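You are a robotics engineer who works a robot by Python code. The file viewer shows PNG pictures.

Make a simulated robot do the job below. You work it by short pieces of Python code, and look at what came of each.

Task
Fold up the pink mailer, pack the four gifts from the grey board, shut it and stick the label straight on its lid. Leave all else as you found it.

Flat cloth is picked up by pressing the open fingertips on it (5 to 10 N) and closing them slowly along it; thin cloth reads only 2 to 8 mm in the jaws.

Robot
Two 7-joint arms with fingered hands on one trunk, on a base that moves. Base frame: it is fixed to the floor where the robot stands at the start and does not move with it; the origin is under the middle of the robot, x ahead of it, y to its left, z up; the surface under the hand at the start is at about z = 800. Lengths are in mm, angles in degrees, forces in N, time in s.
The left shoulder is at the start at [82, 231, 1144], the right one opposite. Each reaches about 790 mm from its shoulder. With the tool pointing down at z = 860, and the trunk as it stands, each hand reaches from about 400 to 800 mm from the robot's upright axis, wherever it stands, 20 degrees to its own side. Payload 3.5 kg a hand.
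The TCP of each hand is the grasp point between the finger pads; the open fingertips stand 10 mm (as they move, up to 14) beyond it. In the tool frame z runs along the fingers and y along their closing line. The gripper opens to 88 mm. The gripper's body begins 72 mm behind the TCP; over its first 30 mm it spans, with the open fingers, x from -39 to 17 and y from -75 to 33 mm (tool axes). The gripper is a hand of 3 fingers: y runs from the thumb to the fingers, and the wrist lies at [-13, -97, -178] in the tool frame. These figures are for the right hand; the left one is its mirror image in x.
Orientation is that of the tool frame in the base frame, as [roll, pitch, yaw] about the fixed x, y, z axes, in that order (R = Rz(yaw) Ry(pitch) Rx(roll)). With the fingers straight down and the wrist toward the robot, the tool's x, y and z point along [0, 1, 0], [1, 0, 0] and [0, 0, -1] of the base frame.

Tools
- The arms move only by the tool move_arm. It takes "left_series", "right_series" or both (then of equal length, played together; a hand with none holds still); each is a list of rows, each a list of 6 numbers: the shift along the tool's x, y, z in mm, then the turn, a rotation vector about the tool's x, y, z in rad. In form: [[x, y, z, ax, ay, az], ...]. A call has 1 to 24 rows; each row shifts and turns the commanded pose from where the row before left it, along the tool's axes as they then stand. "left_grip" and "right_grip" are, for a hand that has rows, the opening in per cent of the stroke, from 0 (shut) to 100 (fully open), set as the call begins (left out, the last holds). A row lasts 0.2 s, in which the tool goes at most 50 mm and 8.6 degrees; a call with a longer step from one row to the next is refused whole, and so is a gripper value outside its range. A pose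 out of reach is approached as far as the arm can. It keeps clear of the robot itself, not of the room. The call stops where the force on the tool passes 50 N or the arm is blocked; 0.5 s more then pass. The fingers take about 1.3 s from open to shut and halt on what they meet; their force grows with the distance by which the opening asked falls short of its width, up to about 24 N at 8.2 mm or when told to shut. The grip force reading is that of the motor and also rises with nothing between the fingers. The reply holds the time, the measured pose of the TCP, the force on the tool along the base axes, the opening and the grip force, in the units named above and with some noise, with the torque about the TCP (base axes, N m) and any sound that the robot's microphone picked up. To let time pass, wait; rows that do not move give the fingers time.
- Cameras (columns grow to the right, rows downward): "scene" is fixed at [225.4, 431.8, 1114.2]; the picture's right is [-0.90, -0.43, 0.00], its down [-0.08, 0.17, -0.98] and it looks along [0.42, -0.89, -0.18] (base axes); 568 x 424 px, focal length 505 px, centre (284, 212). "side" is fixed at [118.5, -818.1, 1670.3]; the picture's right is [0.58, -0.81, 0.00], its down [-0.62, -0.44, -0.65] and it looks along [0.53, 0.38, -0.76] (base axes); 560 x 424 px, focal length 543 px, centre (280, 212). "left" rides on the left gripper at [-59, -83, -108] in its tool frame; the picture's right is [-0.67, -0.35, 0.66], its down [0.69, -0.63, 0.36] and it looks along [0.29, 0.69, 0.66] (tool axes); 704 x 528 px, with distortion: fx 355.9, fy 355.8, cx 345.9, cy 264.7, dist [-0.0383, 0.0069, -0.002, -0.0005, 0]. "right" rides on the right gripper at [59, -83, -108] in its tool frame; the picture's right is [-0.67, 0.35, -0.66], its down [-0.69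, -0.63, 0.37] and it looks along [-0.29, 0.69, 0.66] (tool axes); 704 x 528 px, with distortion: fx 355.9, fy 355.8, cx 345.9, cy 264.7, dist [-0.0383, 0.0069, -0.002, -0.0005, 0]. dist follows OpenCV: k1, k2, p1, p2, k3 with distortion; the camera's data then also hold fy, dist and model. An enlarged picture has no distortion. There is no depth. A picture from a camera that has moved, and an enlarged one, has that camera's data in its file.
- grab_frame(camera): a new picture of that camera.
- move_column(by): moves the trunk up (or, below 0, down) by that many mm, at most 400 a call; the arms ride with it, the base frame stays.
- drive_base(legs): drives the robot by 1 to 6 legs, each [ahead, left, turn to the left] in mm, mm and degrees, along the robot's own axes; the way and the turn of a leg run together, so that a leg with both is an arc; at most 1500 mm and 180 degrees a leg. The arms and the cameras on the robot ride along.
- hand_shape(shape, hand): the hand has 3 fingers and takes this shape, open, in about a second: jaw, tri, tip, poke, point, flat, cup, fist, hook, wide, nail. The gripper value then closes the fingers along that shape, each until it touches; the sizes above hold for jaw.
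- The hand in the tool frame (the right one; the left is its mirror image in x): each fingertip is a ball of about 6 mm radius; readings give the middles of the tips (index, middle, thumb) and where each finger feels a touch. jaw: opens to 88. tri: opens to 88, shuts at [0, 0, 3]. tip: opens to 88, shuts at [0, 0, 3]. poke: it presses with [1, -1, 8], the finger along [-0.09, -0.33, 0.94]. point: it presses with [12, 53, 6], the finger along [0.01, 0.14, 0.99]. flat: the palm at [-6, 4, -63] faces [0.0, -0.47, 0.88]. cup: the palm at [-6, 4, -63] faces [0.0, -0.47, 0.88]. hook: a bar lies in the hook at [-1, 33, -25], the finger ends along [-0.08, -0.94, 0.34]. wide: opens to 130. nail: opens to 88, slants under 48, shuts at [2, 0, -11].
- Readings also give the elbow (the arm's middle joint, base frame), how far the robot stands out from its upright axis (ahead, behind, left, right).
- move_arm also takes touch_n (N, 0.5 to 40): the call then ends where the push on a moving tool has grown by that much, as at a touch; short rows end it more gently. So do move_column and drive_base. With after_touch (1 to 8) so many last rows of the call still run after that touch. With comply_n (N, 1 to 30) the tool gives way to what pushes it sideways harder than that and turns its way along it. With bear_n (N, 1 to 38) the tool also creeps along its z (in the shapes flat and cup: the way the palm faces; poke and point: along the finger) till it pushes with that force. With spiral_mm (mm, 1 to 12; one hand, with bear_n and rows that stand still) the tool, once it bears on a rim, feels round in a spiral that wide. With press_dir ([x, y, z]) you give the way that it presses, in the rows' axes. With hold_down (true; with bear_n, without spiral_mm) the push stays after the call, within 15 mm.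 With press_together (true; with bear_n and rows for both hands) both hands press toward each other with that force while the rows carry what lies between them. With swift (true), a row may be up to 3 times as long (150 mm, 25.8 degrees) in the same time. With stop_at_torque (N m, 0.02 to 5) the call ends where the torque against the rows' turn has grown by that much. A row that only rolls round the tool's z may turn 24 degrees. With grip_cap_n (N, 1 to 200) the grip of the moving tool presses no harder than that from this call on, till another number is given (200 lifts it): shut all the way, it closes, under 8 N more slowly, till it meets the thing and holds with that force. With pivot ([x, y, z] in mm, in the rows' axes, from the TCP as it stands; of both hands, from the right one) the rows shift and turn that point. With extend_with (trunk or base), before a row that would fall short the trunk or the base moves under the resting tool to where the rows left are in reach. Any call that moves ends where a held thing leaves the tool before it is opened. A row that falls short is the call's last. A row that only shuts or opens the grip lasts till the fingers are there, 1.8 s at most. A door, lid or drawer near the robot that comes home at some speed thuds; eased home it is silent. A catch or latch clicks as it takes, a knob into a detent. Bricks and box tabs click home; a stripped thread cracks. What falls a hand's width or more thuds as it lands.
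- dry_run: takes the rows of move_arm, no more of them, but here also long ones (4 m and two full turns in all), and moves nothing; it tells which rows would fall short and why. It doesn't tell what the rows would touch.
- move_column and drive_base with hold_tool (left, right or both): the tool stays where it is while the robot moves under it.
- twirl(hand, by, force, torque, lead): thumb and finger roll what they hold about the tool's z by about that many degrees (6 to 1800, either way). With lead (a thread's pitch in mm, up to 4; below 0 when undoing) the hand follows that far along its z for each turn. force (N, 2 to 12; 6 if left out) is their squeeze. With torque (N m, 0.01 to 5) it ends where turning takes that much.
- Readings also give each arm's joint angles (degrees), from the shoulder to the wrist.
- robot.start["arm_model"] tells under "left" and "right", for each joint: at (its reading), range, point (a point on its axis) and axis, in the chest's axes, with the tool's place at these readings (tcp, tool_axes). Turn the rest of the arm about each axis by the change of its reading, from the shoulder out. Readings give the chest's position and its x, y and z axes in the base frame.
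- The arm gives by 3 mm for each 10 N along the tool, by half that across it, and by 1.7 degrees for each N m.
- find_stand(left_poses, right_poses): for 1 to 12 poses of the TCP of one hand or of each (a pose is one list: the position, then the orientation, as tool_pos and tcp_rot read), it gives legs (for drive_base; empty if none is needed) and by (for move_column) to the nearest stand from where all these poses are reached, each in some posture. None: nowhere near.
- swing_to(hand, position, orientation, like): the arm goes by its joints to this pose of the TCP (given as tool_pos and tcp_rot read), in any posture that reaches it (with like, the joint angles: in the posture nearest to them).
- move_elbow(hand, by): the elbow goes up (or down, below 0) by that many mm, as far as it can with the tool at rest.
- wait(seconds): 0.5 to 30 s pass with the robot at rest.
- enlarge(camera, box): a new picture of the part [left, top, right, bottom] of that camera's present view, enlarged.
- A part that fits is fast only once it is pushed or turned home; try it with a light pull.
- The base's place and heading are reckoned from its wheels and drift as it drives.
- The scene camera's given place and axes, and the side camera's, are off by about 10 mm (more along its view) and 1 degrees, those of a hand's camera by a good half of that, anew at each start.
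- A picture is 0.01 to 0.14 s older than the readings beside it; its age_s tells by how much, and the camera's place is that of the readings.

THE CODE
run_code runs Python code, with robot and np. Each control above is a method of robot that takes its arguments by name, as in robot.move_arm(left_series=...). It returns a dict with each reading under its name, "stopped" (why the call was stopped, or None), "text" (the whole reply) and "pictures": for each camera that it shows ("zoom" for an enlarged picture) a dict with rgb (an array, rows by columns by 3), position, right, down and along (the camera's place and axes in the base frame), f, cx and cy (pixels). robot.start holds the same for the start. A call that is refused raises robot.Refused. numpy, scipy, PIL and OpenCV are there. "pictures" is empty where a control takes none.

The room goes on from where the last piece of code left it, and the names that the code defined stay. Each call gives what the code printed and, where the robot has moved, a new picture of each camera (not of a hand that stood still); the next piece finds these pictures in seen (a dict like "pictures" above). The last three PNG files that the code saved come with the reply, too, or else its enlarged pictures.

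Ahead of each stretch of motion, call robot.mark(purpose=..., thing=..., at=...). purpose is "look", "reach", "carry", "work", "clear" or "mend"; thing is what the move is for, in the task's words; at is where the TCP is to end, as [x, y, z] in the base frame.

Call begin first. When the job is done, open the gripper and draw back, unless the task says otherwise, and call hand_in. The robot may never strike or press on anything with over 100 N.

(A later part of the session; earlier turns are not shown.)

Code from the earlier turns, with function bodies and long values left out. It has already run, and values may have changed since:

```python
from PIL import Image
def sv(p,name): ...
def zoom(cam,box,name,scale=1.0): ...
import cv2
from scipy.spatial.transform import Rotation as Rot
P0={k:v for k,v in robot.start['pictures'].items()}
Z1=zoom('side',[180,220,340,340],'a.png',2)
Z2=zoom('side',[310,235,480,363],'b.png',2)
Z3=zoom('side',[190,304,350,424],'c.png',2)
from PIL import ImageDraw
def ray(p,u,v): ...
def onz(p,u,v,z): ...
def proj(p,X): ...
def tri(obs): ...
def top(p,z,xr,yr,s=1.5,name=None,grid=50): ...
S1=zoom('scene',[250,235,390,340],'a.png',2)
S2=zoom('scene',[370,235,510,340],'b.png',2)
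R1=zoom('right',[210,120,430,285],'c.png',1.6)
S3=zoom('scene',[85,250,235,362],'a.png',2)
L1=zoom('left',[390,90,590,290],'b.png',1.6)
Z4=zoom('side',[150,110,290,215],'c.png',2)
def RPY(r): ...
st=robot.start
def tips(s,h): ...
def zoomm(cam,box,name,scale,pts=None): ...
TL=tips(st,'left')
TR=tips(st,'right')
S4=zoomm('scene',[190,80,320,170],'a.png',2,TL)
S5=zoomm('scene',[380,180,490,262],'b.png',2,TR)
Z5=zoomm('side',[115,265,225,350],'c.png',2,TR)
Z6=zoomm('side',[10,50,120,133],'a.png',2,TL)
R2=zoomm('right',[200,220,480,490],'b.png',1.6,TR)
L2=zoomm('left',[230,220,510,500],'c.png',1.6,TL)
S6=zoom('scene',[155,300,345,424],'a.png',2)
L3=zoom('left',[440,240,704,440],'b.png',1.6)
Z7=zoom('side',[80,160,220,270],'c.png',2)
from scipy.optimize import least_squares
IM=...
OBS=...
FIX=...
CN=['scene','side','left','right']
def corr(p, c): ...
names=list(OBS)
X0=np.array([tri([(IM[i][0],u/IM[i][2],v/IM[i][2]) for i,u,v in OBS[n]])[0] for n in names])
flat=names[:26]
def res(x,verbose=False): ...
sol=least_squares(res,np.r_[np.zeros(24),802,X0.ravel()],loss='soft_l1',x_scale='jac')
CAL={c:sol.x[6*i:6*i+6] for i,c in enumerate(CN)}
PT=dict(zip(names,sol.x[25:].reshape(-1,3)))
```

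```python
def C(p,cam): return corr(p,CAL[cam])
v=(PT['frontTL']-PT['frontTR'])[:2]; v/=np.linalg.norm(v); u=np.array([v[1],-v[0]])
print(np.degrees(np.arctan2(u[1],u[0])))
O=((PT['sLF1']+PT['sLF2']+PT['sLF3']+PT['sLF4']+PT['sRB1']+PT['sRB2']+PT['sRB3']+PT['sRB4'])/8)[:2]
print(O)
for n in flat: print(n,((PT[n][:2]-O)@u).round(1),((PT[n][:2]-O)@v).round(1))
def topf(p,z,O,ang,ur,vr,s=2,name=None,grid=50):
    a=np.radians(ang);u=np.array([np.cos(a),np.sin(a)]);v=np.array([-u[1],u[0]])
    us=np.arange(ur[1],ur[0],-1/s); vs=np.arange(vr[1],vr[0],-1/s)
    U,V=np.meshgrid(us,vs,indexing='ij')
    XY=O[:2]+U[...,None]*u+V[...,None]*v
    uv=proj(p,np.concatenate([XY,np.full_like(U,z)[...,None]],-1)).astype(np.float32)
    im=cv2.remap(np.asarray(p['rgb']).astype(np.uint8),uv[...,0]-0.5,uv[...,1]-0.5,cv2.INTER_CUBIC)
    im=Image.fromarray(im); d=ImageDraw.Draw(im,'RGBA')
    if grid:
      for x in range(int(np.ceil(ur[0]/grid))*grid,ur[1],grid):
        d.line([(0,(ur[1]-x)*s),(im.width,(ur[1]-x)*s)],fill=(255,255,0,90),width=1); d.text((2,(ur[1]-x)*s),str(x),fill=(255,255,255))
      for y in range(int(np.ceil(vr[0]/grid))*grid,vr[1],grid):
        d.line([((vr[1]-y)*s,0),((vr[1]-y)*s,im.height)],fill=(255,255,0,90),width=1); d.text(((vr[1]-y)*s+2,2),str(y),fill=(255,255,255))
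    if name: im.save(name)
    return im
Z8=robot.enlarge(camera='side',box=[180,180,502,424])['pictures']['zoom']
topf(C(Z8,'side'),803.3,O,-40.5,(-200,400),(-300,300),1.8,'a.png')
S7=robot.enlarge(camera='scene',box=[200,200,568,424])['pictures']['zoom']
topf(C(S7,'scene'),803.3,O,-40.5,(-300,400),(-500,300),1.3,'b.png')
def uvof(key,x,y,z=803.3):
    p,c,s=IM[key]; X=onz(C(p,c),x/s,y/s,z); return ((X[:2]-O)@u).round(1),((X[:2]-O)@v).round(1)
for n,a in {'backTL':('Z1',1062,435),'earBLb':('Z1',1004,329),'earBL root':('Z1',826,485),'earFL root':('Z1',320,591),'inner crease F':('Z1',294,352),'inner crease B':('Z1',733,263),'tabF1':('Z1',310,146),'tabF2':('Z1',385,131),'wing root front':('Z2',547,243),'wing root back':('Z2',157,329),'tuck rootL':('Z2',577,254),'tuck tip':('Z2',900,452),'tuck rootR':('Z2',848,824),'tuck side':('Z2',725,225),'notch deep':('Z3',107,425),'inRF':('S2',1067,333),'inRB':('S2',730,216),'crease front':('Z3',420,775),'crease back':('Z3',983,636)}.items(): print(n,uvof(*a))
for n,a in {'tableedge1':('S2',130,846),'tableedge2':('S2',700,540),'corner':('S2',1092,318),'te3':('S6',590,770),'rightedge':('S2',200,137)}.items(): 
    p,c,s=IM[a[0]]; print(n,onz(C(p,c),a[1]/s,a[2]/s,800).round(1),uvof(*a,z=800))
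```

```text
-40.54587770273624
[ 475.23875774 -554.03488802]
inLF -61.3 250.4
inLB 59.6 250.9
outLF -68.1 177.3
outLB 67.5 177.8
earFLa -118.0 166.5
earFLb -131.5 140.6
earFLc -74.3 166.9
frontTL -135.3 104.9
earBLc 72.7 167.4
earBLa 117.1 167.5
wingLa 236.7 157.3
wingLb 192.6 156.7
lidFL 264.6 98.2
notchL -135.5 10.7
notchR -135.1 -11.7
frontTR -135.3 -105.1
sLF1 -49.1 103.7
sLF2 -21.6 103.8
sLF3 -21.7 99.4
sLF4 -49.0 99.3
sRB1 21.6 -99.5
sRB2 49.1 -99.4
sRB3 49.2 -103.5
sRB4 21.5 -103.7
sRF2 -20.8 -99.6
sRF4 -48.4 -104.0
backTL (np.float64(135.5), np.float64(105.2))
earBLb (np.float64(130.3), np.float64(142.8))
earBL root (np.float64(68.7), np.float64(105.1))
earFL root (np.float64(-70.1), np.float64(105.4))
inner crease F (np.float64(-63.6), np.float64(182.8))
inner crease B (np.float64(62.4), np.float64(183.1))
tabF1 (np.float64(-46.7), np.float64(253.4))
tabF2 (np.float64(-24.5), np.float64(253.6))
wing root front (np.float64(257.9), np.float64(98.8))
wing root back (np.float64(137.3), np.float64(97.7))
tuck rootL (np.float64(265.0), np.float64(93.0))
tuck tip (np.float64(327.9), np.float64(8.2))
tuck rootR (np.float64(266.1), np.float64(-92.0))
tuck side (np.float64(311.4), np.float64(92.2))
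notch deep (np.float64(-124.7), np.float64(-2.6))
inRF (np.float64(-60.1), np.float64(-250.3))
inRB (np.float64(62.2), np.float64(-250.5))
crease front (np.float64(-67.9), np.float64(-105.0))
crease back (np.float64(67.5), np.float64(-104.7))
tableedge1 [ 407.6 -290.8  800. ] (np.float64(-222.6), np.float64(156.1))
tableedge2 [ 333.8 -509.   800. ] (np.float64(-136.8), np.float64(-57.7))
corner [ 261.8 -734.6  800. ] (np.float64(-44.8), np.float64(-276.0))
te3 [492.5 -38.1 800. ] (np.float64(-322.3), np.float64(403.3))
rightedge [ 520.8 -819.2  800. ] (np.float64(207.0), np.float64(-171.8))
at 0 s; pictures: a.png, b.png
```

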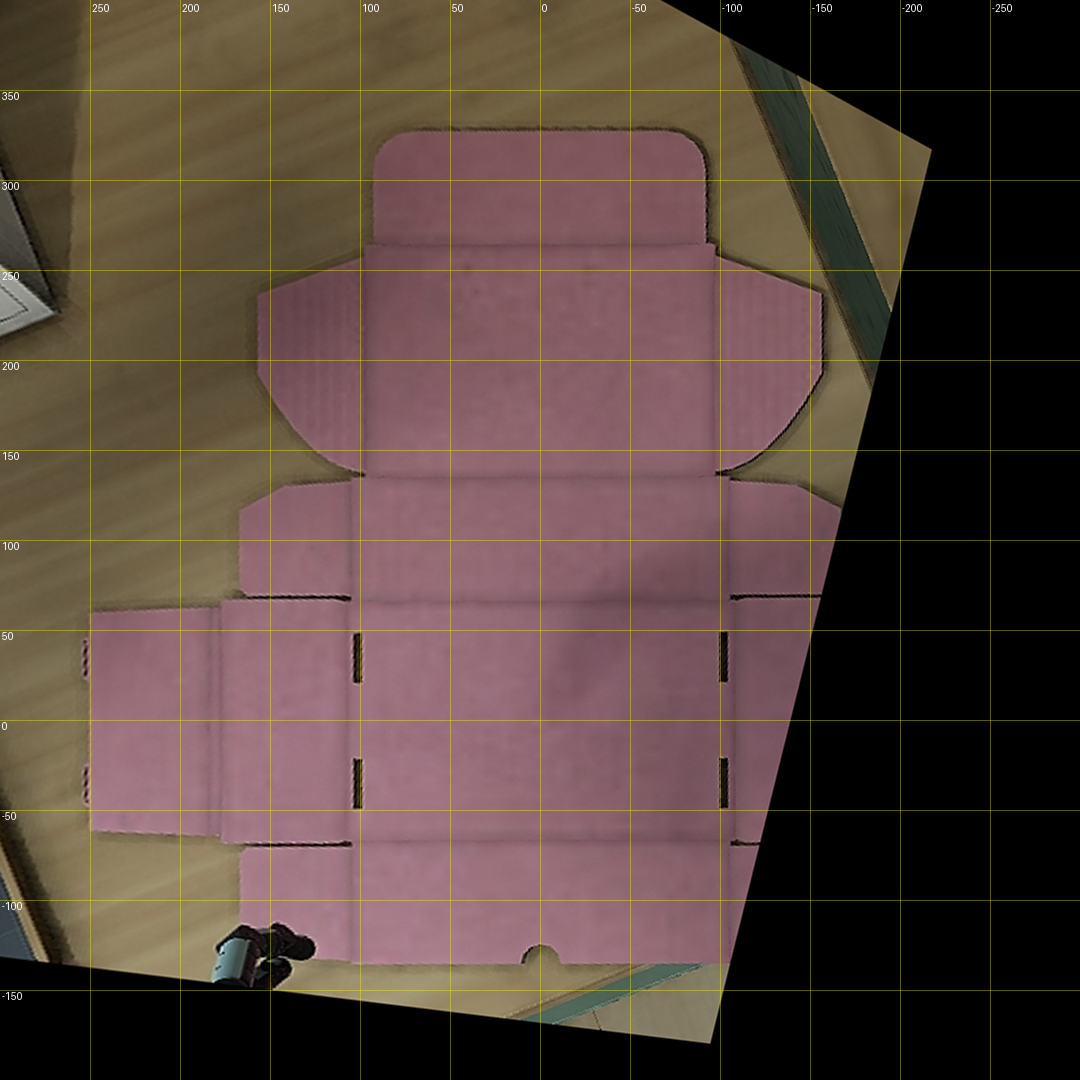

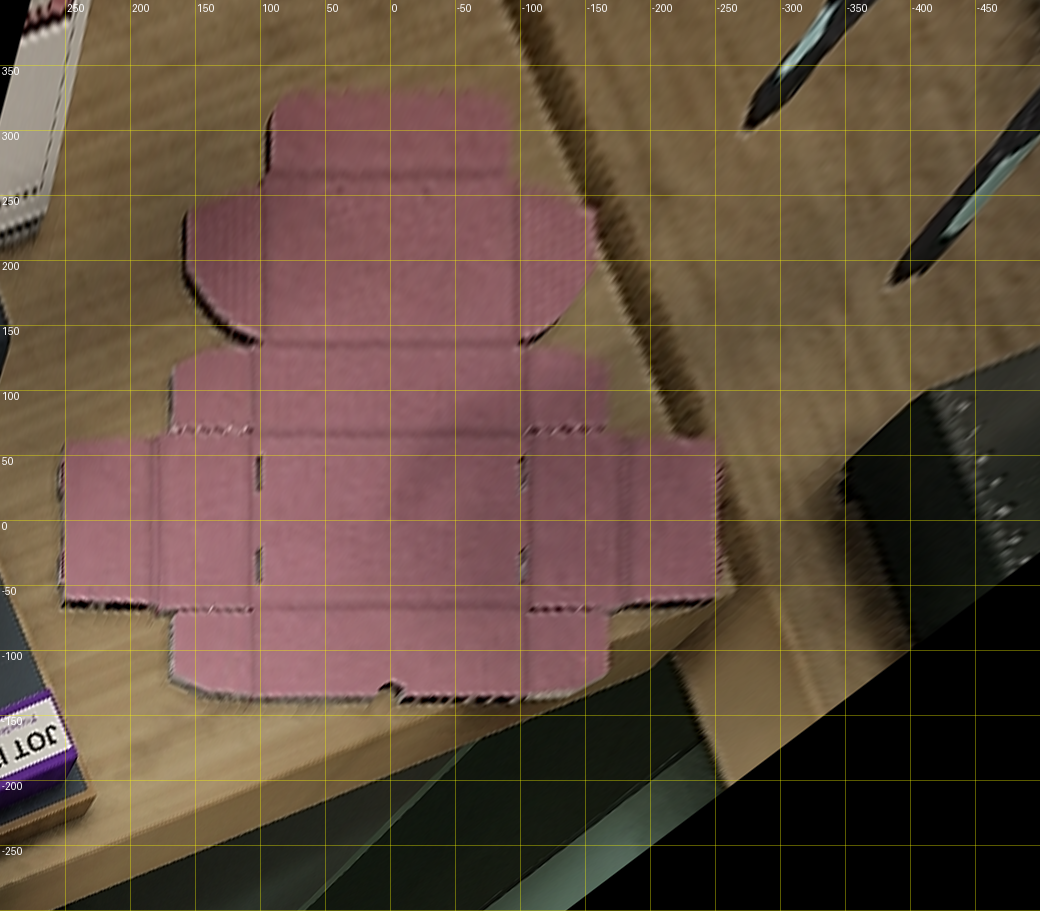

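```python
np.set_printoptions(suppress=True,precision=1,linewidth=160)
BO=np.array([O[0],O[1],0.]); BA=-40.55
def Rz(a): return Rot.from_euler('z',a,degrees=True).as_matrix()
def Ry(a): return Rot.from_euler('y',a,degrees=True).as_matrix()
def Rx(a): return Rot.from_euler('x',a,degrees=True).as_matrix()
R0=np.array([[0,1,0],[1,0,0],[0,0,-1.]]).T
def B(u,v,z): return BO+Rz(BA)@np.array([u,v,z],float)
def toB(X): return (np.asarray(X,float)-BO)@Rz(BA)
def ORI(psi,tau=0,rho=0): return Rz(BA+psi)@Ry(-tau)@Rx(rho)@R0
def rpy(R): return Rot.from_matrix(R).as_euler('xyz',degrees=True)
def P6(p,R): return [float(x) for x in list(p)+list(rpy(R))]
AM=robot.start['arm_model']
def fk(h,q,full=False):
    m=AM[h]; R=np.eye(3); t=np.zeros(3); pts=[]; axs=[]
    for i in range(7):
        a=np.array(m['axis'][i]);a=a/np.linalg.norm(a); p=np.array(m['point'][i])
        pts.append(R@p+t); axs.append(R@a)
        Ri=Rot.from_rotvec(a*np.radians(q[i]-m['at'][i])).as_matrix()
        t=R@(p-Ri@p)+t; R=R@Ri
    P=R@np.array(m['tcp'])+t; Rt=R@np.array(m['tool_axes']).T
    return (P,Rt,np.array(pts),np.array(axs)) if full else (P,Rt)
def ik(h,P,R,q0,it=80):
    q=np.array(q0,float); rg=np.array(AM[h]['range'])
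    for k in range(it):
        p,Rt,pts,axs=fk(h,q,True)
        e=np.r_[P-p,200*Rot.from_matrix(R@Rt.T).as_rotvec()]
        if np.linalg.norm(e)<0.3: break
        J=np.r_[np.cross(axs,p-pts).T,200*axs.T]
        dq=J.T@np.linalg.solve(J@J.T+400*np.eye(6),e)
        dq=np.degrees(dq); dq*=min(1,15/np.abs(dq).max())
        q=np.clip(q+dq,rg[:,0]+2,rg[:,1]-2)
    return q,np.linalg.norm(e)
CH0=np.array(st['chest position'])-[3.6,-1.4,0]; CA0=np.array(st['chest axes']).T
rng=np.random.default_rng(0)
def reach(h,uvz,R,D,voff=0,n=8):
    # robot squared to the blank at distance D
    P=np.array([uvz[0]+D,uvz[1]-voff,uvz[2]]); Rr=Rz(-BA)@R
    Pc=CA0.T@(P-CH0); Rc=CA0.T@Rr
    rg=np.array(AM[h]['range']); best=None
    for k in range(n):
        q0=AM['right']['at'] if k==0 else rng.uniform(rg[:,0],rg[:,1])*0.7
        q,e=ik(h,Pc,Rc,q0)
        if best is None or e<best[1]: best=(q,e)
        if e<0.5: break
    el=CA0@fk(h,best[0],True)[2][3]+CH0
    return round(best[1],1),best[0].round(0),el.round(0)
keys=[('left',(0,50,812),ORI(-45,0)),('right',(-115,-90,815),ORI(20,20)),('right',(310,-50,815),ORI(0,-10)),('right',(275,-80,815),ORI(70,20)),('right',(215,-140,815),ORI(70,20)),('right',(0,-230,815),ORI(90,20)),('left',(0,230,815),ORI(-90,20)),('right',(0,-100,850),ORI(90,0))]
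for D in (480,540):
    print(D)
    for h,p,R in keys: print(h,p,*reach(h,p,R,D))
print(robot.find_stand(left_poses=[P6(B(*p),R) for h,p,R in keys if h=='left'],right_poses=[P6(B(*p),R) for h,p,R in keys if h=='right']))
```

```text
480
left (0, 50, 812) 0.2 [  58.   44.  -58.  110. -154.   71. -170.] [301. 389. 985.]
right (-115, -90, 815) 0.0 [ 24.  46. -56. 142.  14. -88.  86.] [ 157. -428.  899.]
right (310, -50, 815) 72.2 [ 83.   4.  -7.  19.  23. -61.  40.] [ 365. -169. 1049.]
right (275, -80, 815) 53.8 [ 77.   8.  40.  19.  54. -74. -66.] [ 364. -219. 1025.]
right (215, -140, 815) 10.7 [ 81.  25. -87.  11. -35.  71.  64.] [ 368. -260. 1038.]
right (0, -230, 815) 0.1 [ 49.  66. -53.  84. -63.  70.  71.] [ 235. -478. 1032.]
left (0, 230, 815) 0.1 [ 49.  66. -53.  84. -63.  70.  72.] [ 236.  480. 1032.]
right (0, -100, 850) 0.0 [  46.   31.  -21.   97. -143.  110.  100.] [ 273. -349.  922.]
540
left (0, 50, 812) 0.3 [  49.   27.  -34.   94. -162.   85.  160.] [284. 325. 919.]
right (-115, -90, 815) 0.0 [ 33.  47. -54. 133.  20. -81.  85.] [ 200. -426.  919.]
right (310, -50, 815) 118.8 [ 84.  10. -51.  19.  54. -50.  46.] [ 368. -181. 1052.]
right (275, -80, 815) 98.4 [  88.   24. -103.   24.   -7.   41.   72.] [ 376. -248. 1065.]
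right (215, -140, 815) 54.1 [ 80.  29. -73.  21. -46.  58.  73.] [ 367. -280. 1044.]
right (0, -230, 815) 0.3 [ 60.  58. -60.  65. 162. -79. -72.] [ 284. -438. 1033.]
left (0, 230, 815) 0.1 [  47.   19.   21.   64.  118. -140.  -31.] [277. 312. 907.]
right (0, -100, 850) 0.2 [  56.   -9.   28.   80.   91. -162.   -8.] [ 289. -159.  921.]
{'stopped': None, 'text': 'legs: None\nby: None', 'legs': None, 'by': None, 'pictures': {}}
at 0 s; pictures: scene, side
```

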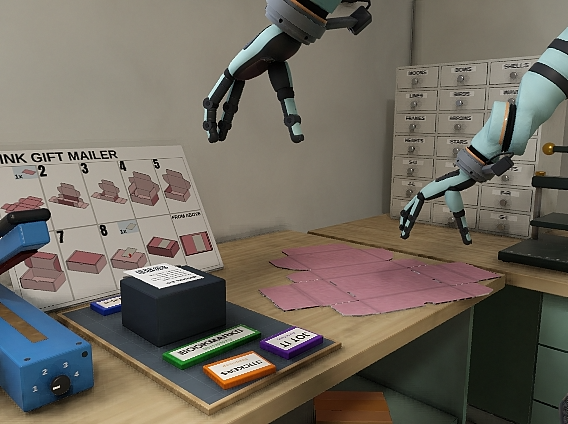

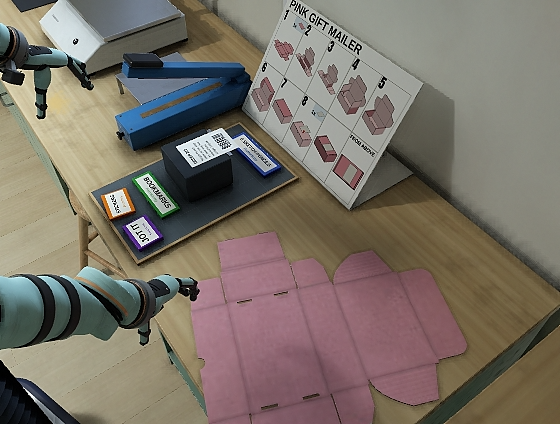

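```python
def fs(ks):
    kw={}
    L=[P6(B(*p),R) for h,p,R in ks if h=='left']; Rr=[P6(B(*p),R) for h,p,R in ks if h=='right']
    if L: kw['left_poses']=L
    if Rr: kw['right_poses']=Rr
    r=robot.find_stand(**kw); return r['text'].replace('\n',' ')
for idx in ([0,1],[0,1,5,6,7],[0,2],[0,3],[0,4],[0,1,4,5,6,7],[0,1,3,5,6,7],[2],[3]):
    print(idx,fs([keys[i] for i in idx]))
p=zoom('side',[0,300,170,424],'a.png',1.5)
p=zoom('scene',[400,200,568,424],'b.png',2)
```

```text
[0, 1] legs: [[75.0, -225.0, 0.0], [0.0, 0.0, -30.0]] by: 0.0
[0, 1, 5, 6, 7] legs: [[75.0, -300.0, 0.0], [0.0, 0.0, -60.0]] by: -100.0
[0, 2] legs: [[150.0, -300.0, 0.0]] by: 0.0
[0, 3] legs: [[75.0, -300.0, 0.0]] by: -100.0
[0, 4] legs: [[150.0, -300.0, 0.0]] by: 0.0
[0, 1, 4, 5, 6, 7] legs: [[75.0, -375.0, 0.0], [0.0, 0.0, -30.0]] by: 0.0
[0, 1, 3, 5, 6, 7] legs: None by: None
[2] legs: [[150.0, -225.0, 0.0]] by: -100.0
[3] legs: [[75.0, -300.0, 0.0]] by: -100.0
at 0 s; pictures: scene, side, a.png, b.png
```

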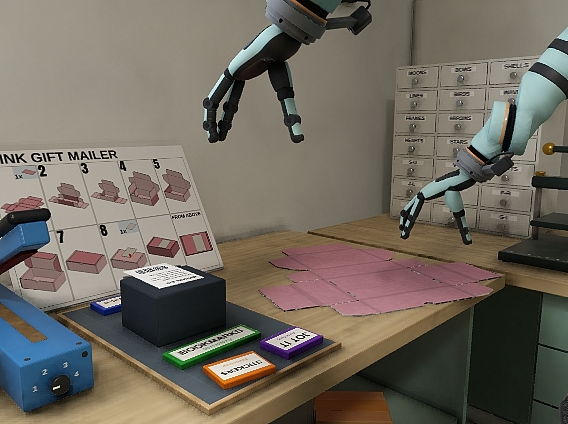

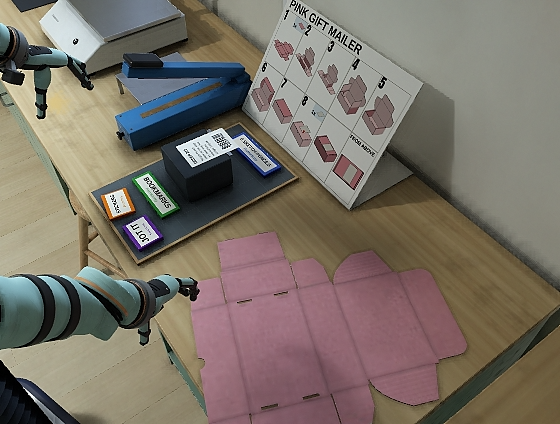

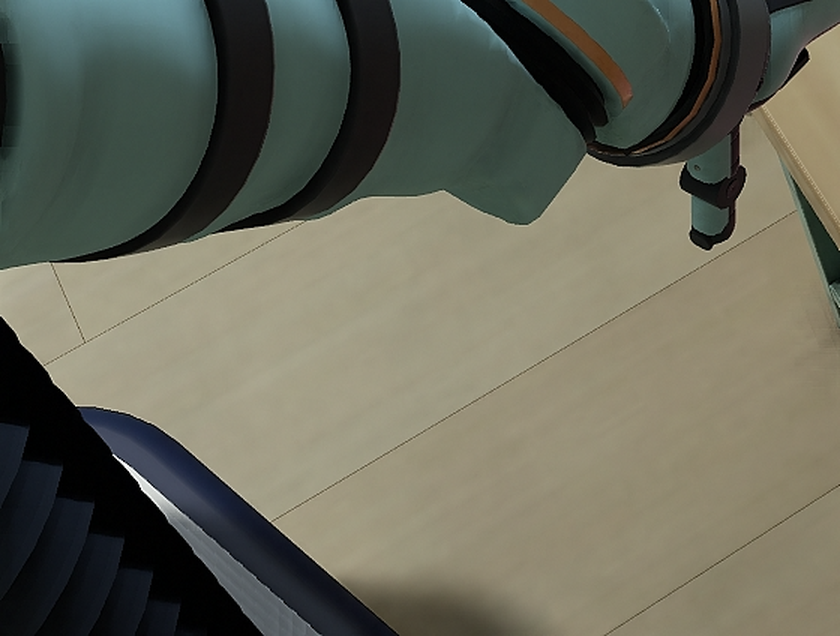

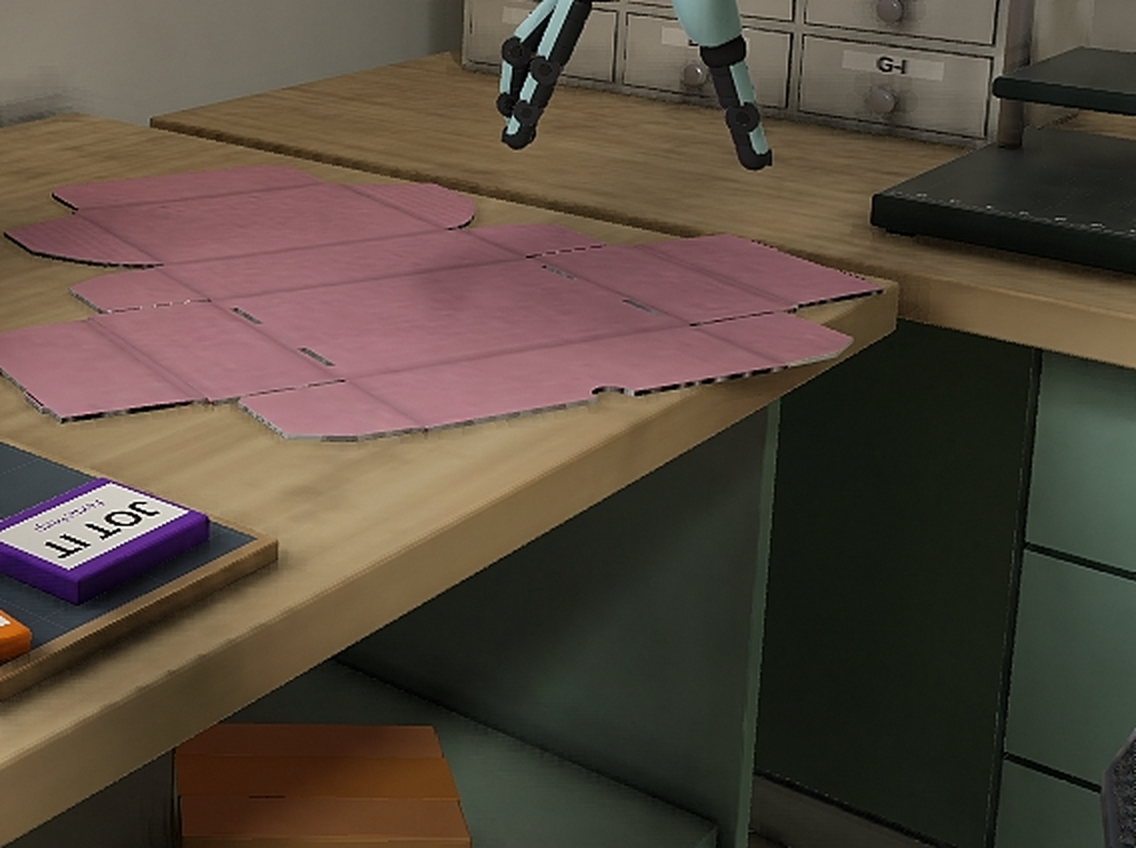

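```python
p=zoom('scene',[500,340,568,424],'a.png',1.5)
sd=C(P0['side'],'side'); sc=C(P0['scene'],'scene')
for z in (100,200,300):
    print(z,[onz(sd,*uv,z).round(0) for uv in ((17,382),(30,386),(80,424))])
for t in (400,600,800,1000):
    o,d=ray(sc,563,410); print(t,o+t*d)
print('press corner',onz(sc,500+0*1,258,800),onz(sc,529,234,800), onz(sc,567,240,800))
print('bench2 edge',onz(sc,534,281,800),onz(sc,567,289,800), onz(sc,423,236,800))
p=zoom('side',[60,200,140,320],'b.png',1.5)
print([onz(sd,*uv,0).round(0) for uv in ((83,270),(125,285))],[onz(sd,*uv,450).round(0) for uv in ((80,215),(90,220))])
```

```text
100 [array([211., 228., 100.]), array([226., 186., 100.]), array([238., -25., 100.])]
200 [array([206., 162., 200.]), array([220., 122., 200.]), array([230., -75., 200.])]
300 [array([200.,  95., 300.]), array([213.,  58., 300.]), array([ 223., -126.,  300.])]
400 [205.  62. 933.]
600 [ 187.6 -114.8  841. ]
800 [ 170.3 -291.5  749. ]
1000 [ 152.9 -468.2  656.9]
press corner [ 278.3 -876.7  800. ] [  215.3 -1210.6   800. ] [  119.2 -1172.1   800. ]
bench2 edge [ 205.6 -710.9  800. ] [ 147.6 -682.8  800. ] [  490.9 -1040.    800. ]
[array([635., 460.,   0.]), array([680., 283.,   0.])] [array([625., 277., 450.]), array([629., 238., 450.])]
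at 0 s; pictures: a.png, b.png
```

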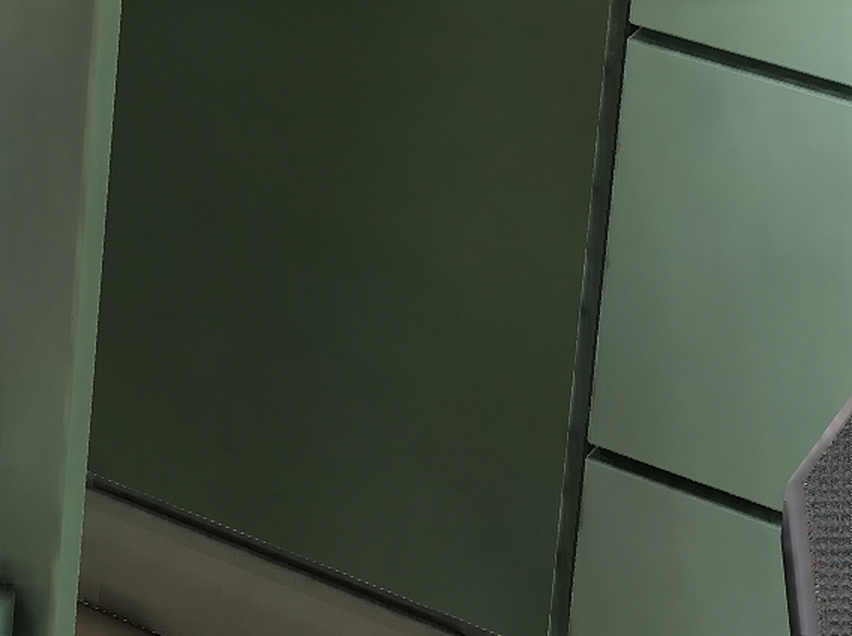

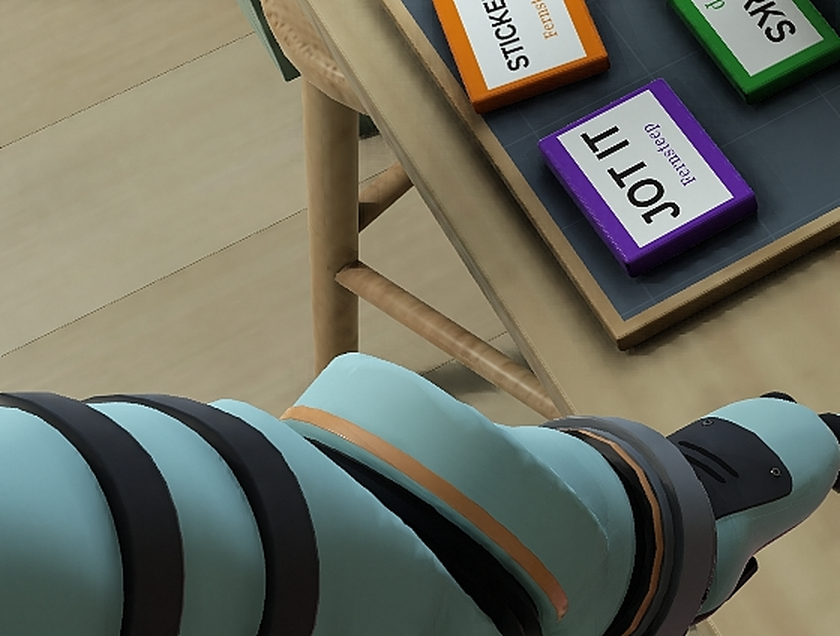

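```python
def j6(h,p,R):
    P,Rt,pts,axs=fk(h,AM[h]['at'],True); loc=Rt.T@(pts[5]-P); return p+R@loc
print([ (fk(h,AM[h]['at'],True)[1].T@(fk(h,AM[h]['at'],True)[2]-fk(h,AM[h]['at'])[0]).T).T[4:].round(0) for h in ('left','right')])
K={'far':('right',(312,-50,815),ORI(15,-10)),'top':('right',(60,-50,1065),ORI(20,0)),'end':('right',(-90,-60,1000),ORI(40,0)),'front':('right',(-120,-80,812),ORI(45,20)),
'rscoop':('right',(0,-230,815),ORI(90,20)),'rroll':('right',(0,-100,870),ORI(90,0)),'hold':('left',(0,150,800),ORI(-90,0)),'lscoop':('left',(0,230,815),ORI(-90,20)),'lroll':('left',(0,100,870),ORI(-90,0))}
def evalstand(ur,vr,hd):
    out={}
    for k,(h,p,R) in K.items():
        Rb=Rz(-BA)@R; w=j6(h,np.array(p,float),Rb)
        w=Rz(-hd)@(w-[ur,vr,0]); sh=np.array([82,231 if h=='left' else -231,1144])
        out[k]=(int(np.linalg.norm(w-sh)),int(w[0]),int(w[1]))
    return out
for s in [(-419,-36,22),(-460,-36,22),(-480,-20,22),(-500,0,22),(-480,-20,10),(-540,0,10),(-540,0,0)]:
    print(s,B(s[0],s[1],0)[:2].round(0),evalstand(*s))
```

```text
[array([[ 204., -126., -192.],
       [  13.,  -97., -178.],
       [  13.,  -64., -134.]]), array([[ -36., -211., -333.],
       [ -13.,  -97., -178.],
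       [ -13.,  -64., -134.]])]
(-419, -36, 22) [ 133. -309.] {'far': (545, 606, -291), 'top': (279, 341, -201), 'end': (137, 207, -187), 'front': (202, 125, -223), 'rscoop': (369, 270, -482), 'rroll': (286, 340, -310), 'hold': (473, 506, 100), 'lscoop': (513, 556, 225), 'lroll': (452, 487, 54)}
(-460, -36, 22) [ 102. -282.] {'far': (584, 645, -306), 'top': (313, 379, -217), 'end': (169, 245, -202), 'front': (214, 163, -239), 'rscoop': (400, 308, -497), 'rroll': (325, 378, -326), 'hold': (512, 544, 85), 'lscoop': (549, 594, 210), 'lroll': (492, 525, 38)}
(-480, -20, 22) [  98. -257.] {'far': (599, 657, -329), 'top': (325, 392, -239), 'end': (179, 258, -225), 'front': (221, 176, -261), 'rscoop': (422, 321, -520), 'rroll': (343, 390, -348), 'hold': (530, 556, 62), 'lscoop': (562, 607, 187), 'lroll': (513, 538, 16)}
(-500, 0, 22) [  95. -229.] {'far': (615, 668, -355), 'top': (337, 403, -265), 'end': (191, 269, -251), 'front': (231, 187, -287), 'rscoop': (447, 332, -546), 'rroll': (363, 401, -374), 'hold': (548, 567, 36), 'lscoop': (574, 618, 161), 'lroll': (534, 549, -9)}
(-480, -20, 10) [  98. -257.] {'far': (646, 711, -185), 'top': (373, 433, -152), 'end': (229, 299, -166), 'front': (245, 227, -219), 'rscoop': (445, 422, -441), 'rroll': (385, 454, -259), 'hold': (482, 531, 177), 'lscoop': (517, 555, 310), 'lroll': (462, 522, 127)}
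(-540, 0, 10) [  65. -203.] {'far': (699, 767, -215), 'top': (421, 489, -182), 'end': (277, 355, -196), 'front': (282, 282, -249), 'rscoop': (502, 478, -471), 'rroll': (442, 510, -289), 'hold': (538, 587, 147), 'lscoop': (565, 610, 280), 'lroll': (522, 578, 97)}
(-540, 0, 0) [  65. -203.] {'far': (739, 793, -78), 'top': (462, 513, -95), 'end': (319, 384, -131), 'front': (312, 321, -196), 'rscoop': (531, 552, -381), 'rroll': (481, 552, -196), 'hold': (499, 552, 246), 'lscoop': (531, 552, 381), 'lroll': (481, 552, 196)}
at 0 s; pictures: none, as the robot has not moved
```

```python
from scipy.spatial.transform import Slerp
ST=dict(robot.start)
CMD={h:(np.array(ST[h+'_tool_pos'],float),RPY(ST[h+'_tcp_rot'])) for h in ('left','right')}
def meas(h): return np.array(ST[h+'_tool_pos'],float),RPY(ST[h+'_tcp_rot'])
def sync(h=None):
    for k in ([h] if h else ('left','right')): CMD[k]=meas(k)
def interp(start,wps,step=40,ang=7.5,n=None):
    # wps: list of (p,R); returns poses evenly spaced in normalised cost
    pts=[start]+list(wps); cost=[0]
    for (p,R),(q,S) in zip(pts[:-1],pts[1:]):
        cost.append(cost[-1]+max(np.linalg.norm(q-p)/step,np.degrees(Rot.from_matrix(R.T@S).magnitude())/ang,1e-6))
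    cost=np.array(cost)
    if n is None:
        ts=[]
        for a,b in zip(cost[:-1],cost[1:]):
            k=max(1,int(np.ceil(b-a-1e-6))); ts+=list(np.linspace(a,b,k+1)[1:])
    else: ts=np.linspace(0,cost[-1],n+1)[1:]
    ts=np.clip(ts,0,cost[-1])
    sl=Slerp(cost,Rot.from_matrix([R for p,R in pts])); Pm=np.array([p for p,R in pts])
    return [(np.array([np.interp(t,cost,Pm[:,i]) for i in range(3)]),sl(t).as_matrix()) for t in ts]
def rows(start,poses):
    out=[];p,R=start
    for q,S in poses:
        out.append([float(x) for x in np.r_[R.T@(q-p),Rot.from_matrix(R.T@S).as_rotvec()]]); p,R=q,S
    return out
def plan(L=None,R=None,step=40,ang=7.5):
    pl={}
    for h,w in (('left',L),('right',R)):
        if w is not None: pl[h]=interp(CMD[h],w,step,ang)
    if len(pl)==2:
        n=max(len(x) for x in pl.values())
        for h,w in (('left',L),('right',R)):
            if len(pl[h])<n: pl[h]=interp(CMD[h],w,step,ang,n)
    return pl
def dry(L=None,R=None,step=40,ang=7.5):
    pl=plan(L,R,step,ang)
    if max(len(x) for x in pl.values())>24:
        pl={h:interp(CMD[h],w,step,ang,24) for h,w in (('left',L),('right',R)) if w is not None}
    r=robot.dry_run(**{h+'_series':rows(CMD[h],x) for h,x in pl.items()}); print(r['text']); return r
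def upd(r):
    for k,v in r.items():
        if k not in('pictures',): ST[k]=v
def rep(r,hs=('left','right')):
    print('t',r.get('t'),'stopped:',r.get('stopped'))
    for h in hs:
        p,R=meas(h)
        print(h,'B',toB(p),'cmdErr',toB(p)-toB(CMD[h][0]),round(np.degrees(Rot.from_matrix(R.T@CMD[h][1]).magnitude()),1),'F',np.array(ST[h+'_contact_force'])@Rz(BA),'w',ST[h+'_gripper_width'],'ff',ST[h+'_finger_force'],'q',np.round(ST[h+'_joint angles']).astype(int).tolist())
        print('   tips',toB(tips(ST,h)).round(1).tolist(),'elbow',toB(ST[h+'_elbow']).round(0))
    known=('t:','left_','right_','trunk travel','robot x','stands out','chest ')
    for l in r['text'].split('\n'):
        if l and (not l.startswith(known) or 'touch' in l): print('  >>',l)
def go(L=None,R=None,step=40,ang=7.5,lg=None,rg=None,hold=0,quiet=False,**kw):
    pl=plan(L,R,step,ang)
    for h in pl: pl[h]=pl[h]+[pl[h][-1]]*hold
    n=max(len(x) for x in pl.values()); i=0
    nch=int(np.ceil(n/24)); sz=int(np.ceil(n/nch))
    while i<n:
        a={h+'_series':rows(CMD[h],x[i:i+sz]) for h,x in pl.items()}
        if lg is not None and i==0: a['left_grip']=lg
        if rg is not None and i==0: a['right_grip']=rg
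        r=robot.move_arm(**a,**kw); upd(r)
        for h,x in pl.items(): CMD[h]=x[min(i+sz,n)-1]
        i+=sz
        if r['stopped'] or any(k in kw for k in('bear_n','comply_n')):
            if not quiet: rep(r,list(pl))
            for h in pl: sync(h)
            if r['stopped'] or i>=n: return r
    if not quiet: rep(r,list(pl))
    return r
# stand
SP=B(-495,-20,0); SH=BA+10
cur=np.array([*ST['robot x, y, heading'][:2],0]); ch=ST['robot x, y, heading'][2]
def rel(p,R): 
    M=Rz(ch-SH); return (cur+M@(p-SP),M@R)
Lpre=rel(B(0,167,915),ORI(-90,0)); Rpre=rel(B(-140,-105,915),ORI(45,10))
print(SP,SH,Lpre[0],Rpre[0])
r=dry([Lpre],[Rpre])
G0=zoom('scene',[500,340,568,424],'a.png',1)
```

```text
[  86.1 -247.4    0. ] -30.549999999999997 [523.9  95.  915. ] [ 337.9 -147.9  915. ]
right hand would fall short: row 4, 5, 6, 7, 8, 9, 10, 11, 12 (row 4: joint 4 at its end (1 is at the shoulder); short by 6.0 mm and 1.0 degrees; the last pose is in reach with the trunk moved by 100.0 mm; with extend_with the robot looks for a place from which the rows are in reach)
left fingertips at the last pose, as now bent (base frame): [[509.0, 49.0, 915.0], [522.0, 46.0, 914.0], [531.0, 146.0, 916.0]]
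right fingertips at the last pose, as now bent (base frame): [[374.0, -114.0, 923.0], [383.0, -125.0, 922.0], [297.0, -174.0, 907.0]]
at 0 s; pictures: scene, side, a.png
```

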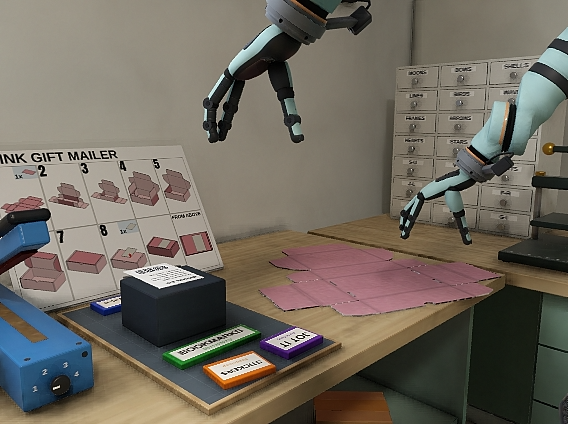

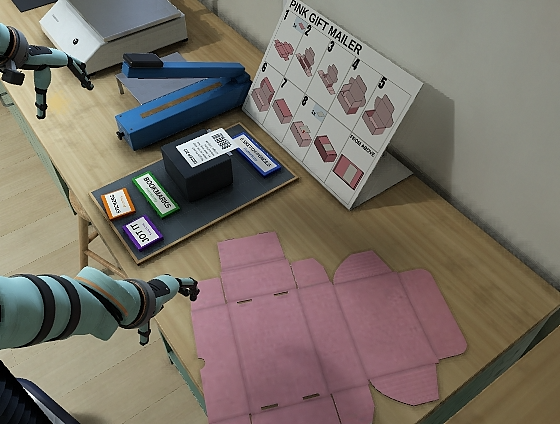

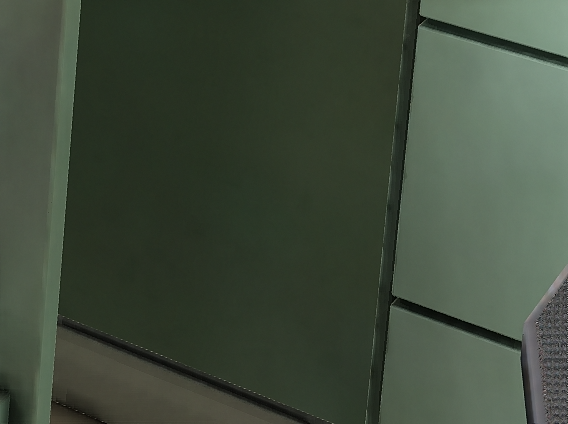

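```python
SP=B(-480,-20,0); SH=BA+10
Lpre=rel(B(0,167,930),ORI(-90,0)); Rpre=rel(B(110,-125,960),ORI(0,-10))
print(Lpre[0],Rpre[0])
r=dry([Lpre],[Rpre])
if 'short' not in r['text']:
    robot.mark(purpose='reach',thing='pink mailer',at=[float(x) for x in Rpre[0]])
    r=go([Lpre],[Rpre])
    print(ST['chest position'],ST['robot x, y, heading'],ST['stands out'])
G1=zoom('scene',[500,340,568,424],'a.png',1)
```

```text
[509.1  97.6 930. ] [ 565.7 -209.2  960. ]
every row is in reach
left fingertips at the last pose, as now bent (base frame): [[494.0, 52.0, 930.0], [507.0, 49.0, 929.0], [516.0, 149.0, 931.0]]
right fingertips at the last pose, as now bent (base frame): [[613.0, -212.0, 952.0], [611.0, -225.0, 950.0], [516.0, -199.0, 970.0]]
t 4.5 stopped: None
left B [-401.1  521.5  931.4] cmdErr [-3.2  4.3  1.4] 0.1 F [ 0.  -0.4  0. ] w 87.5 ff 0.1 q [77, 54, -57, 91, 135, -85, -27]
   tips [[-381.1, 476.6, 930.0], [-367.7, 482.6, 928.0], [-426.5, 563.8, 930.6]] elbow [-727.  634. 1091.]
right B [-157.2  324.1  960.2] cmdErr [-1.7  3.3  0.2] 0.2 F [-0.2 -0.6  0. ] w 87.7 ff 0.1 q [72, 57, -45, 102, 96, -114, 100]
   tips [[-118.0, 353.0, 950.4], [-109.8, 340.7, 948.5], [-200.0, 299.0, 967.4]] elbow [-208.    1. 1081.]
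  >> left joints allow a turn about the tool's z of: [50.0, -190.0]
  >> right joints allow a turn about the tool's z of: [90.0, -120.0]
[26.9, 0.3, 1121.3] [3.6, -1.4, -0.2] [634.0, 230.0, 471.0, 494.0]
at 4 s; pictures: scene, right, left, side, a.png
```

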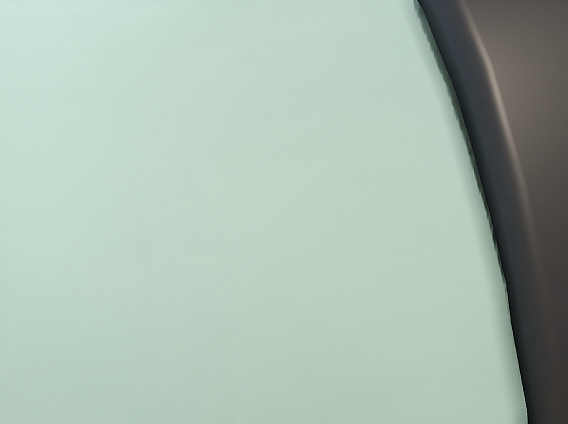

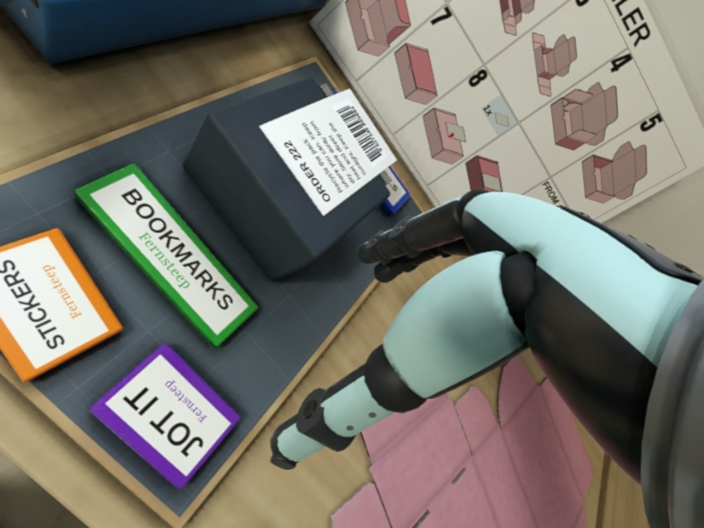

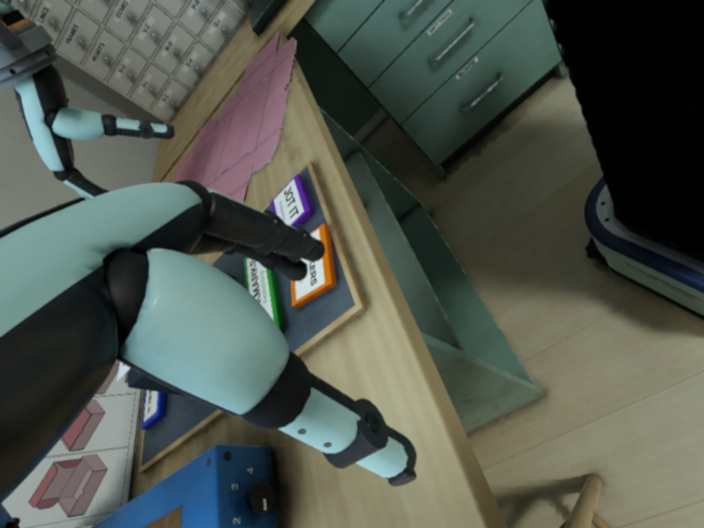

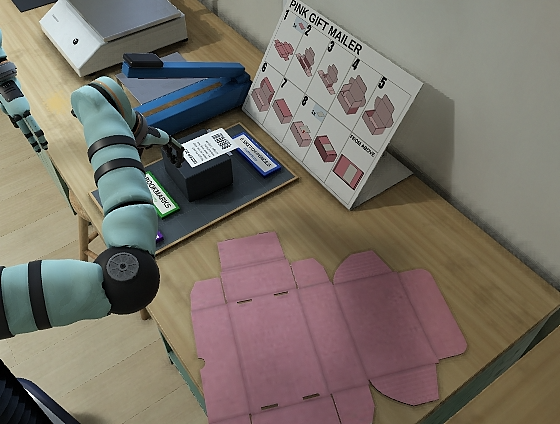

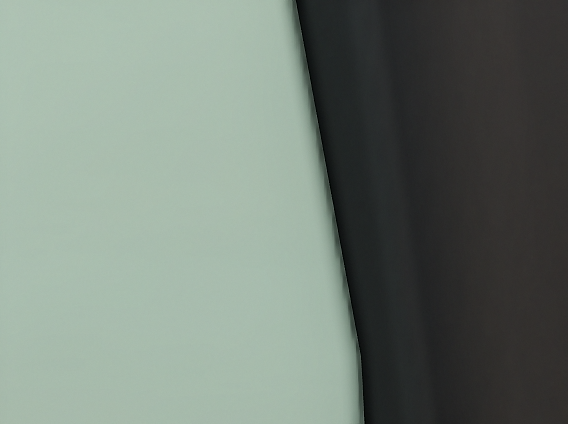

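```python
def leg_to(p,hd):
    x,y,h=ST['robot x, y, heading']; d=Rz(-h)[:2,:2]@(np.array(p[:2])-[x,y]); th=np.radians(hd-h)
    if abs(th)>1e-3:
        V=np.array([[np.sin(th),-(1-np.cos(th))],[1-np.cos(th),np.sin(th)]])/th; d=np.linalg.solve(V,d)
    return [float(d[0]),float(d[1]),float(hd-h)]
lg=leg_to(SP,SH); print(lg)
robot.mark(purpose='reach',thing='pink mailer',at=[float(x) for x in B(110,-125,960)])
r=robot.drive_base(legs=[lg]); upd(r); sync(); rep(r); print(ST['robot x, y, heading'],toB([*ST['robot x, y, heading'][:2],0]),ST['chest position'])
r=robot.hand_shape(shape='flat',hand='left'); upd(r); rep(r,['left']); print(ST['left_fingertips'])
r=robot.hand_shape(shape='nail',hand='right'); upd(r); rep(r,['right']); print(ST['right_fingertips'])
```

```text
[160.23543615113982, -224.3379237651478, -30.349999999999998]
t 7.0 stopped: None
left B [  2.9 161.9 931.2] cmdErr [0. 0. 0.] 0.0 F [-0.6  0.   0.8] w 87.5 ff 0.0 q [77, 54, -57, 91, 135, -85, -27]
   tips [[-2.7, 113.0, 929.9], [11.9, 111.4, 927.9], [2.5, 211.2, 930.3]] elbow [-221.  428. 1089.]
right B [ 114.7 -130.4  960.5] cmdErr [0. 0. 0.] 0.0 F [0.1 1.  0.7] w 87.7 ff 0.1 q [72, 57, -45, 102, 96, -114, 100]
   tips [[163.2, -125.5, 950.7], [164.0, -140.2, 948.9], [65.1, -130.3, 967.6]] elbow [ -96. -388. 1085.]
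[94.2, -260.8, -30.8] [-480.2  -24.9    0. ] [117.1, -276.4, 1121.2]
t 7.9 stopped: None
left B [  2.8 162.1 931.1] cmdErr [-0.1  0.2 -0.1] 0.1 F [0.2 0.2 0.5] w 80.7 ff 0.0 q [77, 54, -57, 91, 135, -85, -27]
   tips [[-7.2, 83.4, 949.6], [10.7, 76.6, 943.3], [-40.1, 120.8, 967.1]] elbow [-221.  428. 1089.]
[[-9.8, 78.7, -18.7], [8.1, 85.5, -12.3], [-42.8, 41.4, -36.1]]
t 8.8 stopped: None
right B [ 114.8 -130.4  960.4] cmdErr [ 0.1  0.1 -0.1] 0.0 F [-1.   0.3 -1.3] w 86.1 ff 0.0 q [72, 57, -45, 102, 96, -114, 100]
   tips [[161.1, -130.3, 950.4], [117.9, -137.8, 995.3], [65.2, -130.2, 967.5]] elbow [ -96. -388. 1085.]
[[0.3, 47.4, 1.8], [-7.5, -2.9, -34.9], [-0.1, -50.1, 1.6]]
at 9 s; pictures: scene, right, left, side
```

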